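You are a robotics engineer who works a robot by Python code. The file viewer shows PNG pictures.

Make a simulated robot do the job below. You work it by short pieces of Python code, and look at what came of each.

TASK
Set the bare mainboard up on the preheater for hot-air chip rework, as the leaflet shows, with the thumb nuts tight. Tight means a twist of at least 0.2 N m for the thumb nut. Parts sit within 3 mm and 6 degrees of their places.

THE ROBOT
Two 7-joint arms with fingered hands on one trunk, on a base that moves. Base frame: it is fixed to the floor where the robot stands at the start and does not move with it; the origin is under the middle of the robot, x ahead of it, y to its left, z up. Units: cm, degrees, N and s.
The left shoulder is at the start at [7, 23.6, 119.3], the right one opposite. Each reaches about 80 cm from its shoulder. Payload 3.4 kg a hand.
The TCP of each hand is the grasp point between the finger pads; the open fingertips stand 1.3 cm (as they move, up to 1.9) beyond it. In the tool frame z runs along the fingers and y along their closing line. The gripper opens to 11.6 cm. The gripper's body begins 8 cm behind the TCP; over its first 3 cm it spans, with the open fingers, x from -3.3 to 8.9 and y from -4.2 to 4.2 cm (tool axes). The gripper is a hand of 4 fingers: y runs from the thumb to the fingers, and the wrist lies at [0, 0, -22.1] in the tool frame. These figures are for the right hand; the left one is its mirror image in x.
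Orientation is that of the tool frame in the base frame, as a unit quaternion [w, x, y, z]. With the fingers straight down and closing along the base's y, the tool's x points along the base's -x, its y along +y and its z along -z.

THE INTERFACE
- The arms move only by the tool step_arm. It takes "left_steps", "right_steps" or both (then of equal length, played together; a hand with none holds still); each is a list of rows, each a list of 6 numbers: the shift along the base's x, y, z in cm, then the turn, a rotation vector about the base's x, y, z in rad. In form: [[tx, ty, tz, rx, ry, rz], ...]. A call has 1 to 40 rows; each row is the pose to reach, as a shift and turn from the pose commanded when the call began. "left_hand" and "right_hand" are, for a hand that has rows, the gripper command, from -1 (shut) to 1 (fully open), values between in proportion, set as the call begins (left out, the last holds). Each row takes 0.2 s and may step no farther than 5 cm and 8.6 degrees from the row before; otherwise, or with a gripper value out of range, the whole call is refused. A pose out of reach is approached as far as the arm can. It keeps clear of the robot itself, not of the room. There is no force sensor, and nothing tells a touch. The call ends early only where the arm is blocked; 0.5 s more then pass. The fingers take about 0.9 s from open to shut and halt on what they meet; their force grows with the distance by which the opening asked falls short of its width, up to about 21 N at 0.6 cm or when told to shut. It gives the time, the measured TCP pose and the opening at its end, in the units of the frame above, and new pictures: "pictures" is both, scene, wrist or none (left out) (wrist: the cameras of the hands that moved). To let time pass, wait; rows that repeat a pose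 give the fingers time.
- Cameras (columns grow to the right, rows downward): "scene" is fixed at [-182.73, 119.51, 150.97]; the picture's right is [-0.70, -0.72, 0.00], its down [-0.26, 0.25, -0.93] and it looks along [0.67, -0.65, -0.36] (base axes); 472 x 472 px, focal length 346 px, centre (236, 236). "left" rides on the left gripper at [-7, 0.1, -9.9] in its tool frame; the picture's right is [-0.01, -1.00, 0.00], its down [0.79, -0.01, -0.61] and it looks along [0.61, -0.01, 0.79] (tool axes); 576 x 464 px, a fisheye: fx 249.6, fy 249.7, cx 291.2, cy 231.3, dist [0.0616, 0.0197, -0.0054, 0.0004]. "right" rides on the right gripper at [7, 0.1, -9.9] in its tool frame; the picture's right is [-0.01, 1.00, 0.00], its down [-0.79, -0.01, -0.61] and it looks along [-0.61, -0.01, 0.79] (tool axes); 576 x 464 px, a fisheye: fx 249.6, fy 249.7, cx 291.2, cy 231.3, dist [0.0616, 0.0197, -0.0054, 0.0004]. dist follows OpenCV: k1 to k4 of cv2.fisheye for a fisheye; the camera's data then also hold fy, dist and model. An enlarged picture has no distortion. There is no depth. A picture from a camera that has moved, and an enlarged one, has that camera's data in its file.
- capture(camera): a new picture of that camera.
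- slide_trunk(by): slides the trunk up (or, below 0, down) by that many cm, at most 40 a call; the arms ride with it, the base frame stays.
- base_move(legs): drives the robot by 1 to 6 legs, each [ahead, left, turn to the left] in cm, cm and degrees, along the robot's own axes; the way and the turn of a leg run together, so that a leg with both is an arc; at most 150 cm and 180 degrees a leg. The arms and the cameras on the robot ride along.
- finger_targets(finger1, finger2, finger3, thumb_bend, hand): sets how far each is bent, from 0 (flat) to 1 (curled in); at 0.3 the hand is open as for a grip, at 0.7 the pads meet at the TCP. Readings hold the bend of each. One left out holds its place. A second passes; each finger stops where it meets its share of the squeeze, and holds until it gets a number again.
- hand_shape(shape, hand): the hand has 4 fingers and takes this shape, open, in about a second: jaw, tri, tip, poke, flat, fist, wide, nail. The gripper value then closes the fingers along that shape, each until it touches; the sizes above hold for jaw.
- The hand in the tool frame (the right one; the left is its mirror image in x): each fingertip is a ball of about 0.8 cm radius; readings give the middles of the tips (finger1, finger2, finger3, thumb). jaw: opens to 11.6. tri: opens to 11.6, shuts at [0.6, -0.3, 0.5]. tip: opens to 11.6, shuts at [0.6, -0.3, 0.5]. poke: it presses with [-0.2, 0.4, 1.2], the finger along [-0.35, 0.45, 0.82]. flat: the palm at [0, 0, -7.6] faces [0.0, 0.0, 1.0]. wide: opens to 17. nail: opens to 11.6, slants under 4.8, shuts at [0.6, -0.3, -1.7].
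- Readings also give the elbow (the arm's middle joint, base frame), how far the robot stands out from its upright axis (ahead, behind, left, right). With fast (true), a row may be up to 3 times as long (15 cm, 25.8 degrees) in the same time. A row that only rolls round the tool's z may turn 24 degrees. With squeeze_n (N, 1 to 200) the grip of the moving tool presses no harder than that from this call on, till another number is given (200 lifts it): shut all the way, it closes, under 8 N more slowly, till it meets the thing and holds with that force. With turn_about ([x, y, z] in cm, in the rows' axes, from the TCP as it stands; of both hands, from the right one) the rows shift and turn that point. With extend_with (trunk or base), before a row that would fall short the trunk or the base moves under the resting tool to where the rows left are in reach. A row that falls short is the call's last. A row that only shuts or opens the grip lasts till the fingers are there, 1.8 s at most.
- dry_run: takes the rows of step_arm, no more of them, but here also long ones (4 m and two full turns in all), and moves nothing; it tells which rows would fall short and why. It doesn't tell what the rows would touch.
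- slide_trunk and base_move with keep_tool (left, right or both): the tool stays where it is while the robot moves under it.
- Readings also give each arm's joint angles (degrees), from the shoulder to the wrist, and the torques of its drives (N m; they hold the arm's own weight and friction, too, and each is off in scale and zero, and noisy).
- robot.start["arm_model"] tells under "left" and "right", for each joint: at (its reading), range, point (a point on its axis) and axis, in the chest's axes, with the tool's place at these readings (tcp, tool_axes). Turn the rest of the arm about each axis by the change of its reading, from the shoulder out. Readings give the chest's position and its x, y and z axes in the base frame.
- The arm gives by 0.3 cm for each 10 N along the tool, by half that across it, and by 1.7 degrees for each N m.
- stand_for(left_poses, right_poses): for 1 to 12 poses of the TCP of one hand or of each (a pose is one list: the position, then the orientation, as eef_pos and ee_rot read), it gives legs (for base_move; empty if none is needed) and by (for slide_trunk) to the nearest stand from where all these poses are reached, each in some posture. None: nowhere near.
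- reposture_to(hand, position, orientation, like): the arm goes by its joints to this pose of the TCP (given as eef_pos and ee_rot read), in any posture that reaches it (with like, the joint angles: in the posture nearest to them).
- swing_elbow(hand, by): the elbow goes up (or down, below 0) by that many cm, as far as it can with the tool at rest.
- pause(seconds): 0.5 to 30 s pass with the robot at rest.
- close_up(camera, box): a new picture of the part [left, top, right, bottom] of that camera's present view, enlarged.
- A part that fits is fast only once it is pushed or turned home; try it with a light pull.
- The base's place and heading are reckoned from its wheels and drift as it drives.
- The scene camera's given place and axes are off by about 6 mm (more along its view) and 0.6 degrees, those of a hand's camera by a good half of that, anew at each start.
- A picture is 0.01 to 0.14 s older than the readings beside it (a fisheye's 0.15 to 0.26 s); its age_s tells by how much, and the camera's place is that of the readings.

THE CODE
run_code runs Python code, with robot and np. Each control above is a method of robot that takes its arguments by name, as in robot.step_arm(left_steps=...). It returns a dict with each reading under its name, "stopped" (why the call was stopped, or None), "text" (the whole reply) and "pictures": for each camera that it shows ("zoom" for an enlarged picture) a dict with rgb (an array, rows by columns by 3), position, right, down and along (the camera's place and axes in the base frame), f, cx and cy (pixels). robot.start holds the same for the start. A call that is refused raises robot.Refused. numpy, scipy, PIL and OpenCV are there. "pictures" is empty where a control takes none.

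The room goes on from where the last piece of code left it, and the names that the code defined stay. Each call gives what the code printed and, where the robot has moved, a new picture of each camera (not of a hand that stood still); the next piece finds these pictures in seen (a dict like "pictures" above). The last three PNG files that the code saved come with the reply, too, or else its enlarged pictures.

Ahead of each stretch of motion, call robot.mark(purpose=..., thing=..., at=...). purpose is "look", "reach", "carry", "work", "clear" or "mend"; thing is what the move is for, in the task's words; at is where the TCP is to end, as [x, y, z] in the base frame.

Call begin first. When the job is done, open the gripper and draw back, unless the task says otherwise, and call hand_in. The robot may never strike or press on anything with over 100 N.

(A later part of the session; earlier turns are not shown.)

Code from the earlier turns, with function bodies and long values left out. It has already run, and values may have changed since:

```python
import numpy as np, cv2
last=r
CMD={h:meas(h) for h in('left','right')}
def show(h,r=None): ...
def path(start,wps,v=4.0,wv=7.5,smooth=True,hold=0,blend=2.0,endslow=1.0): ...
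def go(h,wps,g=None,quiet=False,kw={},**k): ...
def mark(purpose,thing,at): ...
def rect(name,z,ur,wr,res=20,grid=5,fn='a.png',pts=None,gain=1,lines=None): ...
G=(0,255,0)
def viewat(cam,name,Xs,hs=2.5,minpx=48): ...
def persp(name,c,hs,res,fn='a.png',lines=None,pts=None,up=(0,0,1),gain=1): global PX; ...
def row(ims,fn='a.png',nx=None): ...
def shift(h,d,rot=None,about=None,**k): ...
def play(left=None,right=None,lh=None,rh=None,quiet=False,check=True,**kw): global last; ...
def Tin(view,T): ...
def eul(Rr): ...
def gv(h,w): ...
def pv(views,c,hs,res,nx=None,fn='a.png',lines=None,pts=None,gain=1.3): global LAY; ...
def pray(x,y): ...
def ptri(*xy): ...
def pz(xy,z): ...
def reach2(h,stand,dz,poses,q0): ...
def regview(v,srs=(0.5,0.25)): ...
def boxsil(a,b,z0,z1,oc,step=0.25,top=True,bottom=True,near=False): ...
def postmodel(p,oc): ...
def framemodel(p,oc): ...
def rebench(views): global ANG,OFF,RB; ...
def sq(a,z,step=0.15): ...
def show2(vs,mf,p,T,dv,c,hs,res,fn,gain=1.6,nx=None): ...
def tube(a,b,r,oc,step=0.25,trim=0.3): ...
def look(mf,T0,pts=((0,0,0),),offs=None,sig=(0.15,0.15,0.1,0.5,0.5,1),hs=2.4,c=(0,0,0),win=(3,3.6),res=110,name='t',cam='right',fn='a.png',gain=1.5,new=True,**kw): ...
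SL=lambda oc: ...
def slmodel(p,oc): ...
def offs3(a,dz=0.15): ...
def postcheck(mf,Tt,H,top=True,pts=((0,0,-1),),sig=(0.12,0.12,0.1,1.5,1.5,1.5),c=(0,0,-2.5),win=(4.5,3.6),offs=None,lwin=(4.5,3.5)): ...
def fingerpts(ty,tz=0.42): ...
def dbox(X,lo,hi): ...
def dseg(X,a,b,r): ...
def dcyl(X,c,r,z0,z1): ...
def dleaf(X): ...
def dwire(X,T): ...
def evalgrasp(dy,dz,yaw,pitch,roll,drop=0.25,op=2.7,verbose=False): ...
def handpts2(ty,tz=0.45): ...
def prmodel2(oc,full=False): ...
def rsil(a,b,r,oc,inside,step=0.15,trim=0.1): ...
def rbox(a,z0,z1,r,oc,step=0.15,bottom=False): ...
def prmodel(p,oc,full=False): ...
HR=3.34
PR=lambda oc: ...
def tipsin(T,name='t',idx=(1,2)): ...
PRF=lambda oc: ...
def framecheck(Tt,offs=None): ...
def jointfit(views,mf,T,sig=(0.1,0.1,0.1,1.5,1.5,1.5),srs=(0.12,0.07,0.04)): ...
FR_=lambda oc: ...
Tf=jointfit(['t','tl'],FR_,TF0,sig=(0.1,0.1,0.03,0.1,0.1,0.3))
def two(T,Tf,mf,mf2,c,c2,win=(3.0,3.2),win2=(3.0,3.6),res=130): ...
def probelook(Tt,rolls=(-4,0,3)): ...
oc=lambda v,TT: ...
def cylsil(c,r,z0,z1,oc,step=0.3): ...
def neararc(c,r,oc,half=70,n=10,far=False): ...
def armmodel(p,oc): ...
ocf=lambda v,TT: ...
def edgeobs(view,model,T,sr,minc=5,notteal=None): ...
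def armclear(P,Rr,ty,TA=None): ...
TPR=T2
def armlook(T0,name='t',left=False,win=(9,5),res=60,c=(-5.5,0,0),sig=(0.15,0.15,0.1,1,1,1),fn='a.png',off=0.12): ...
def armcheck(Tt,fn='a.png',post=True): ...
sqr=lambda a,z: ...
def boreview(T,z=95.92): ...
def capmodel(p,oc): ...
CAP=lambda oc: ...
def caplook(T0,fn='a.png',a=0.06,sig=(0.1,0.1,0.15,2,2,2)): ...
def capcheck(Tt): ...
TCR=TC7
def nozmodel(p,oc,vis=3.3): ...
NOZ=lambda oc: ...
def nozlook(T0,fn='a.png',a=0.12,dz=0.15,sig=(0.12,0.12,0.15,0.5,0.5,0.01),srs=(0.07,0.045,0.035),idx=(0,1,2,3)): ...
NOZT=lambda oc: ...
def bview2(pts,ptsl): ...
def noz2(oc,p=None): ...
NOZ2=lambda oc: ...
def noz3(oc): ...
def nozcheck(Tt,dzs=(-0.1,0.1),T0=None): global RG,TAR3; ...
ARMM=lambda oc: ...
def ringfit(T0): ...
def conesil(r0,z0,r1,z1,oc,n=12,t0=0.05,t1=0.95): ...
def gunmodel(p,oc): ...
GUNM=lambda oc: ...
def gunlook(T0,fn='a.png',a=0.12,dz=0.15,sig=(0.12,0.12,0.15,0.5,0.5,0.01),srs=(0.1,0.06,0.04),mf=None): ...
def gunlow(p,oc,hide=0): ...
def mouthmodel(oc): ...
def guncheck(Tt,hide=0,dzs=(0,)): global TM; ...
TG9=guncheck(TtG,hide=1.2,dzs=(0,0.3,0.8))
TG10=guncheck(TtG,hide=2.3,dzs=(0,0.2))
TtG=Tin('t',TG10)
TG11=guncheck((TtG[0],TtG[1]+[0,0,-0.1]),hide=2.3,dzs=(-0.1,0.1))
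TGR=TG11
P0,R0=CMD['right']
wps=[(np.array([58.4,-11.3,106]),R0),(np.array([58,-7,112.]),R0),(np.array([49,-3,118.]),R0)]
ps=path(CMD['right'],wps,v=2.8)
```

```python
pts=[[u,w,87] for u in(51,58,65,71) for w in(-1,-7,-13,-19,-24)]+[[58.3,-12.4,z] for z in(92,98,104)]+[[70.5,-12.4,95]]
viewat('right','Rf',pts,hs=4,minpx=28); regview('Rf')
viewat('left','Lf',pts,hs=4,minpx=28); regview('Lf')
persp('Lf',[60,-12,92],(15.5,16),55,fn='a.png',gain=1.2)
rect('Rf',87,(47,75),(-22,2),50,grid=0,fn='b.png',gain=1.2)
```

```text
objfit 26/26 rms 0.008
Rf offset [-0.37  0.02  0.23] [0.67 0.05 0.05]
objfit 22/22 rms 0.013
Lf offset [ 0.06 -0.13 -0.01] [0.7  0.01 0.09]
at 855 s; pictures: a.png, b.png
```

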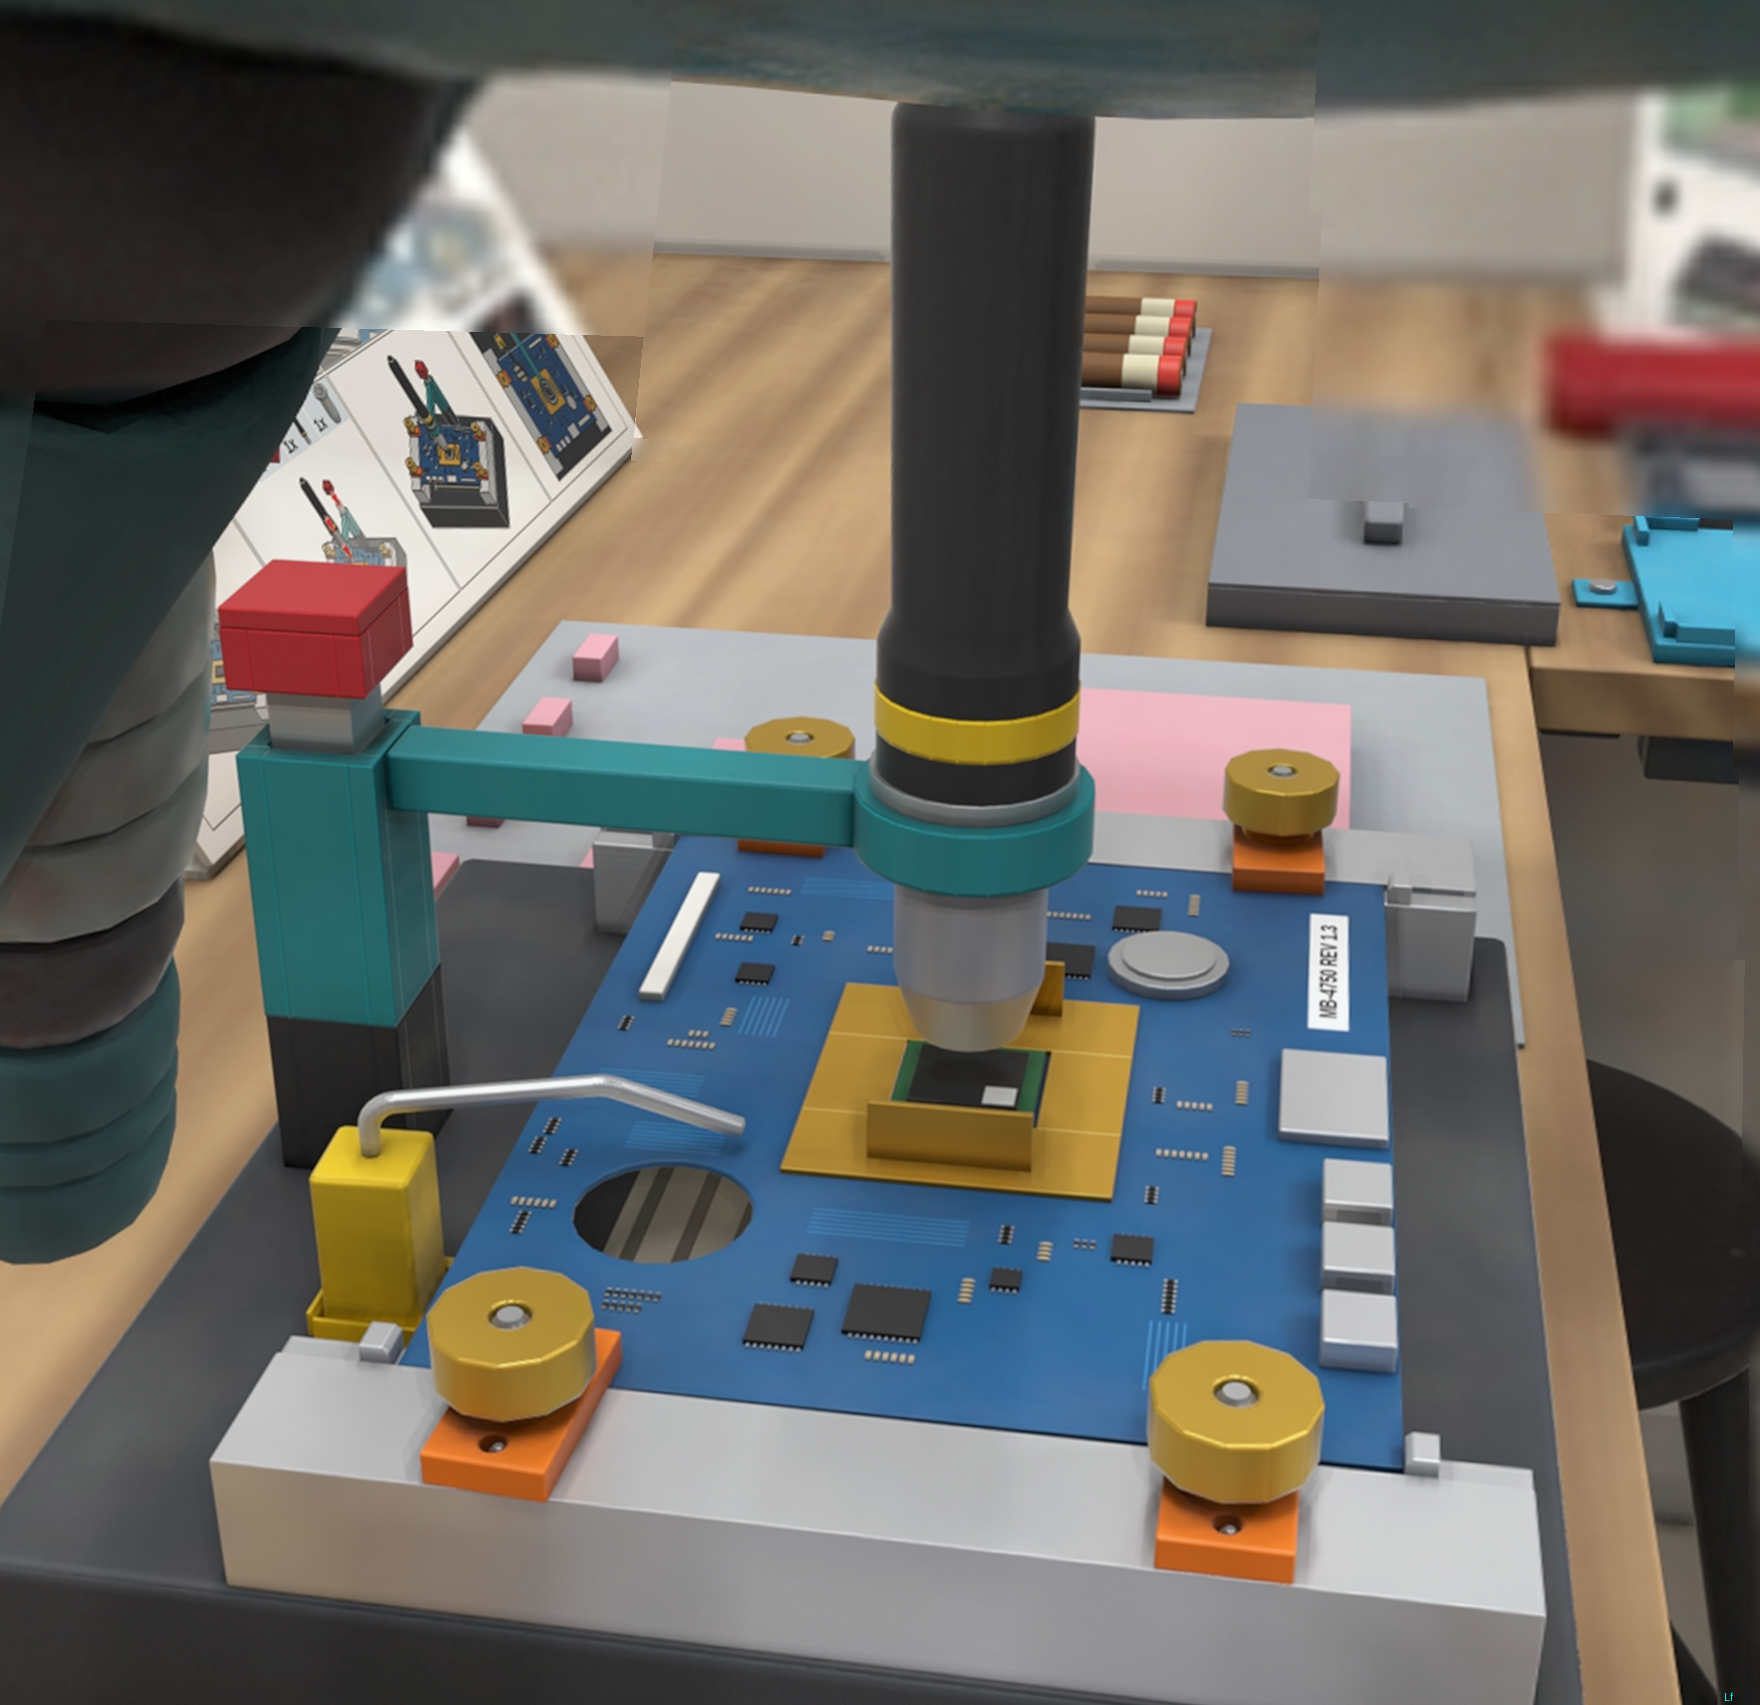

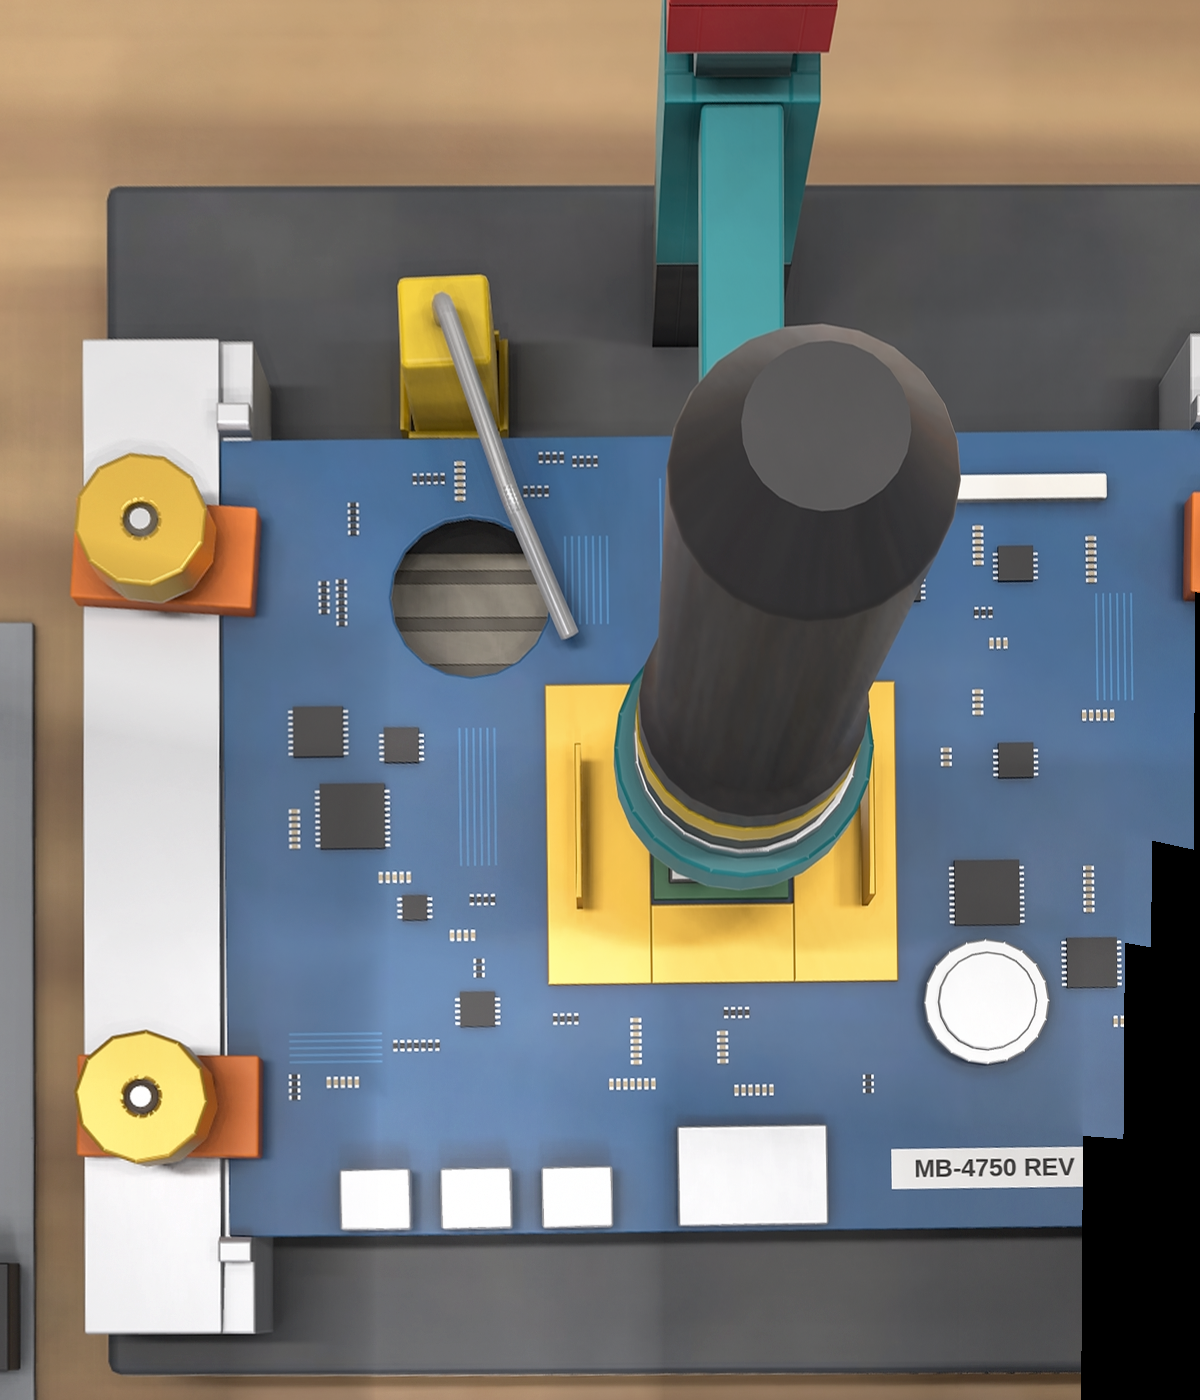

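```python
ims=[]
for v,c in(('Rf',(63.9,-1.8)),('Rf',(52.9,-1.8)),('t',(63.96,-23.1)),('t',(52.97,-23.1))):
    L=[(np.array([[c[0]+du+0.007*2.2,c[1]-2.2,87.45],[c[0]+du-0.007*2.2,c[1]+2.2,87.45]]),G) for du in(-1,1)]
    ims.append(rect(v,87.45,(c[0]-2.3,c[0]+2.3),(c[1]-2.8,c[1]+2.8),110,grid=0,fn=None,gain=1.2,lines=L))
row(ims,nx=2)
T=jointfit(['Rf','Lf'],PRF,TPR); print('probe',T[1],eul(T[0]),T[1]+T[0].apply([0,0,-HR])-np.r_[Tf[1][:2],84.49])
T=jointfit(['Rf','Lf'],CAP,TCR); print('cap',T[1],eul(T[0]))
T=jointfit(['Rf','Lf'],GUNM,TGR); print('gun',T[1],eul(T[0]))
```

```text
joint [-0.   -0.03  0.02  0.11 -0.21 -0.28] [(131, 143), (111, 133)]
probe [68.22 -6.95 87.82] [ 2.6  -0.24 -0.04] [-0.01 -0.06 -0.01]
joint [ 0.01 -0.    0.01 -0.13 -0.26 -0.55] [(100, 113), (117, 132)]
cap [ 70.56 -12.4   96.29] [-0.14  0.07 -0.56]
joint [-0.01 -0.    0.01  0.06 -0.06  0.01] [(59, 89), (69, 78)]
gun [ 58.23 -12.38 106.29] [-0.06 -0.52 -0.11]
at 855 s; pictures: a.png
```

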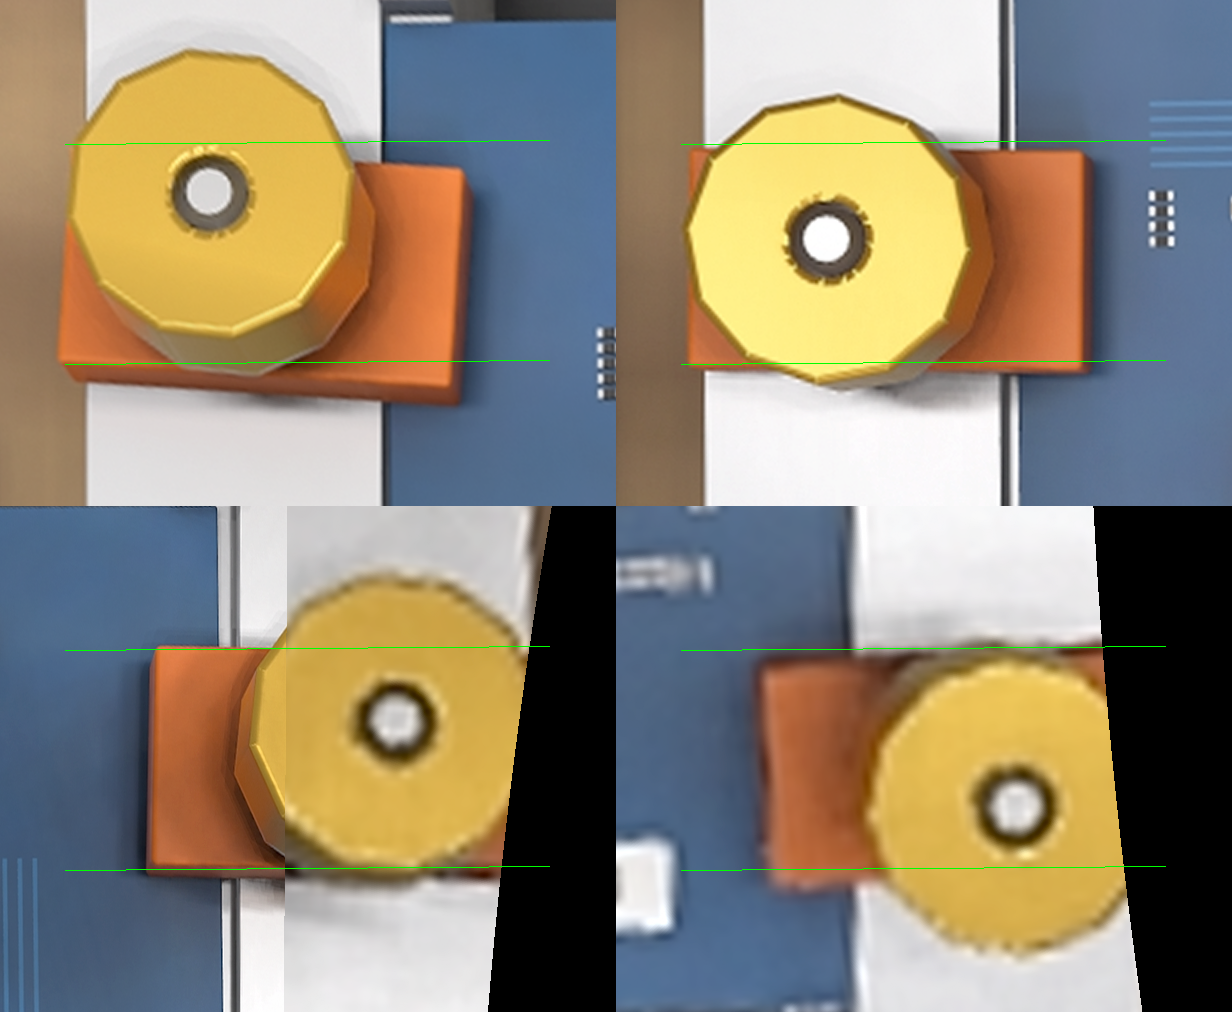

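Request:
hand_in()

```text
Handed in.
```

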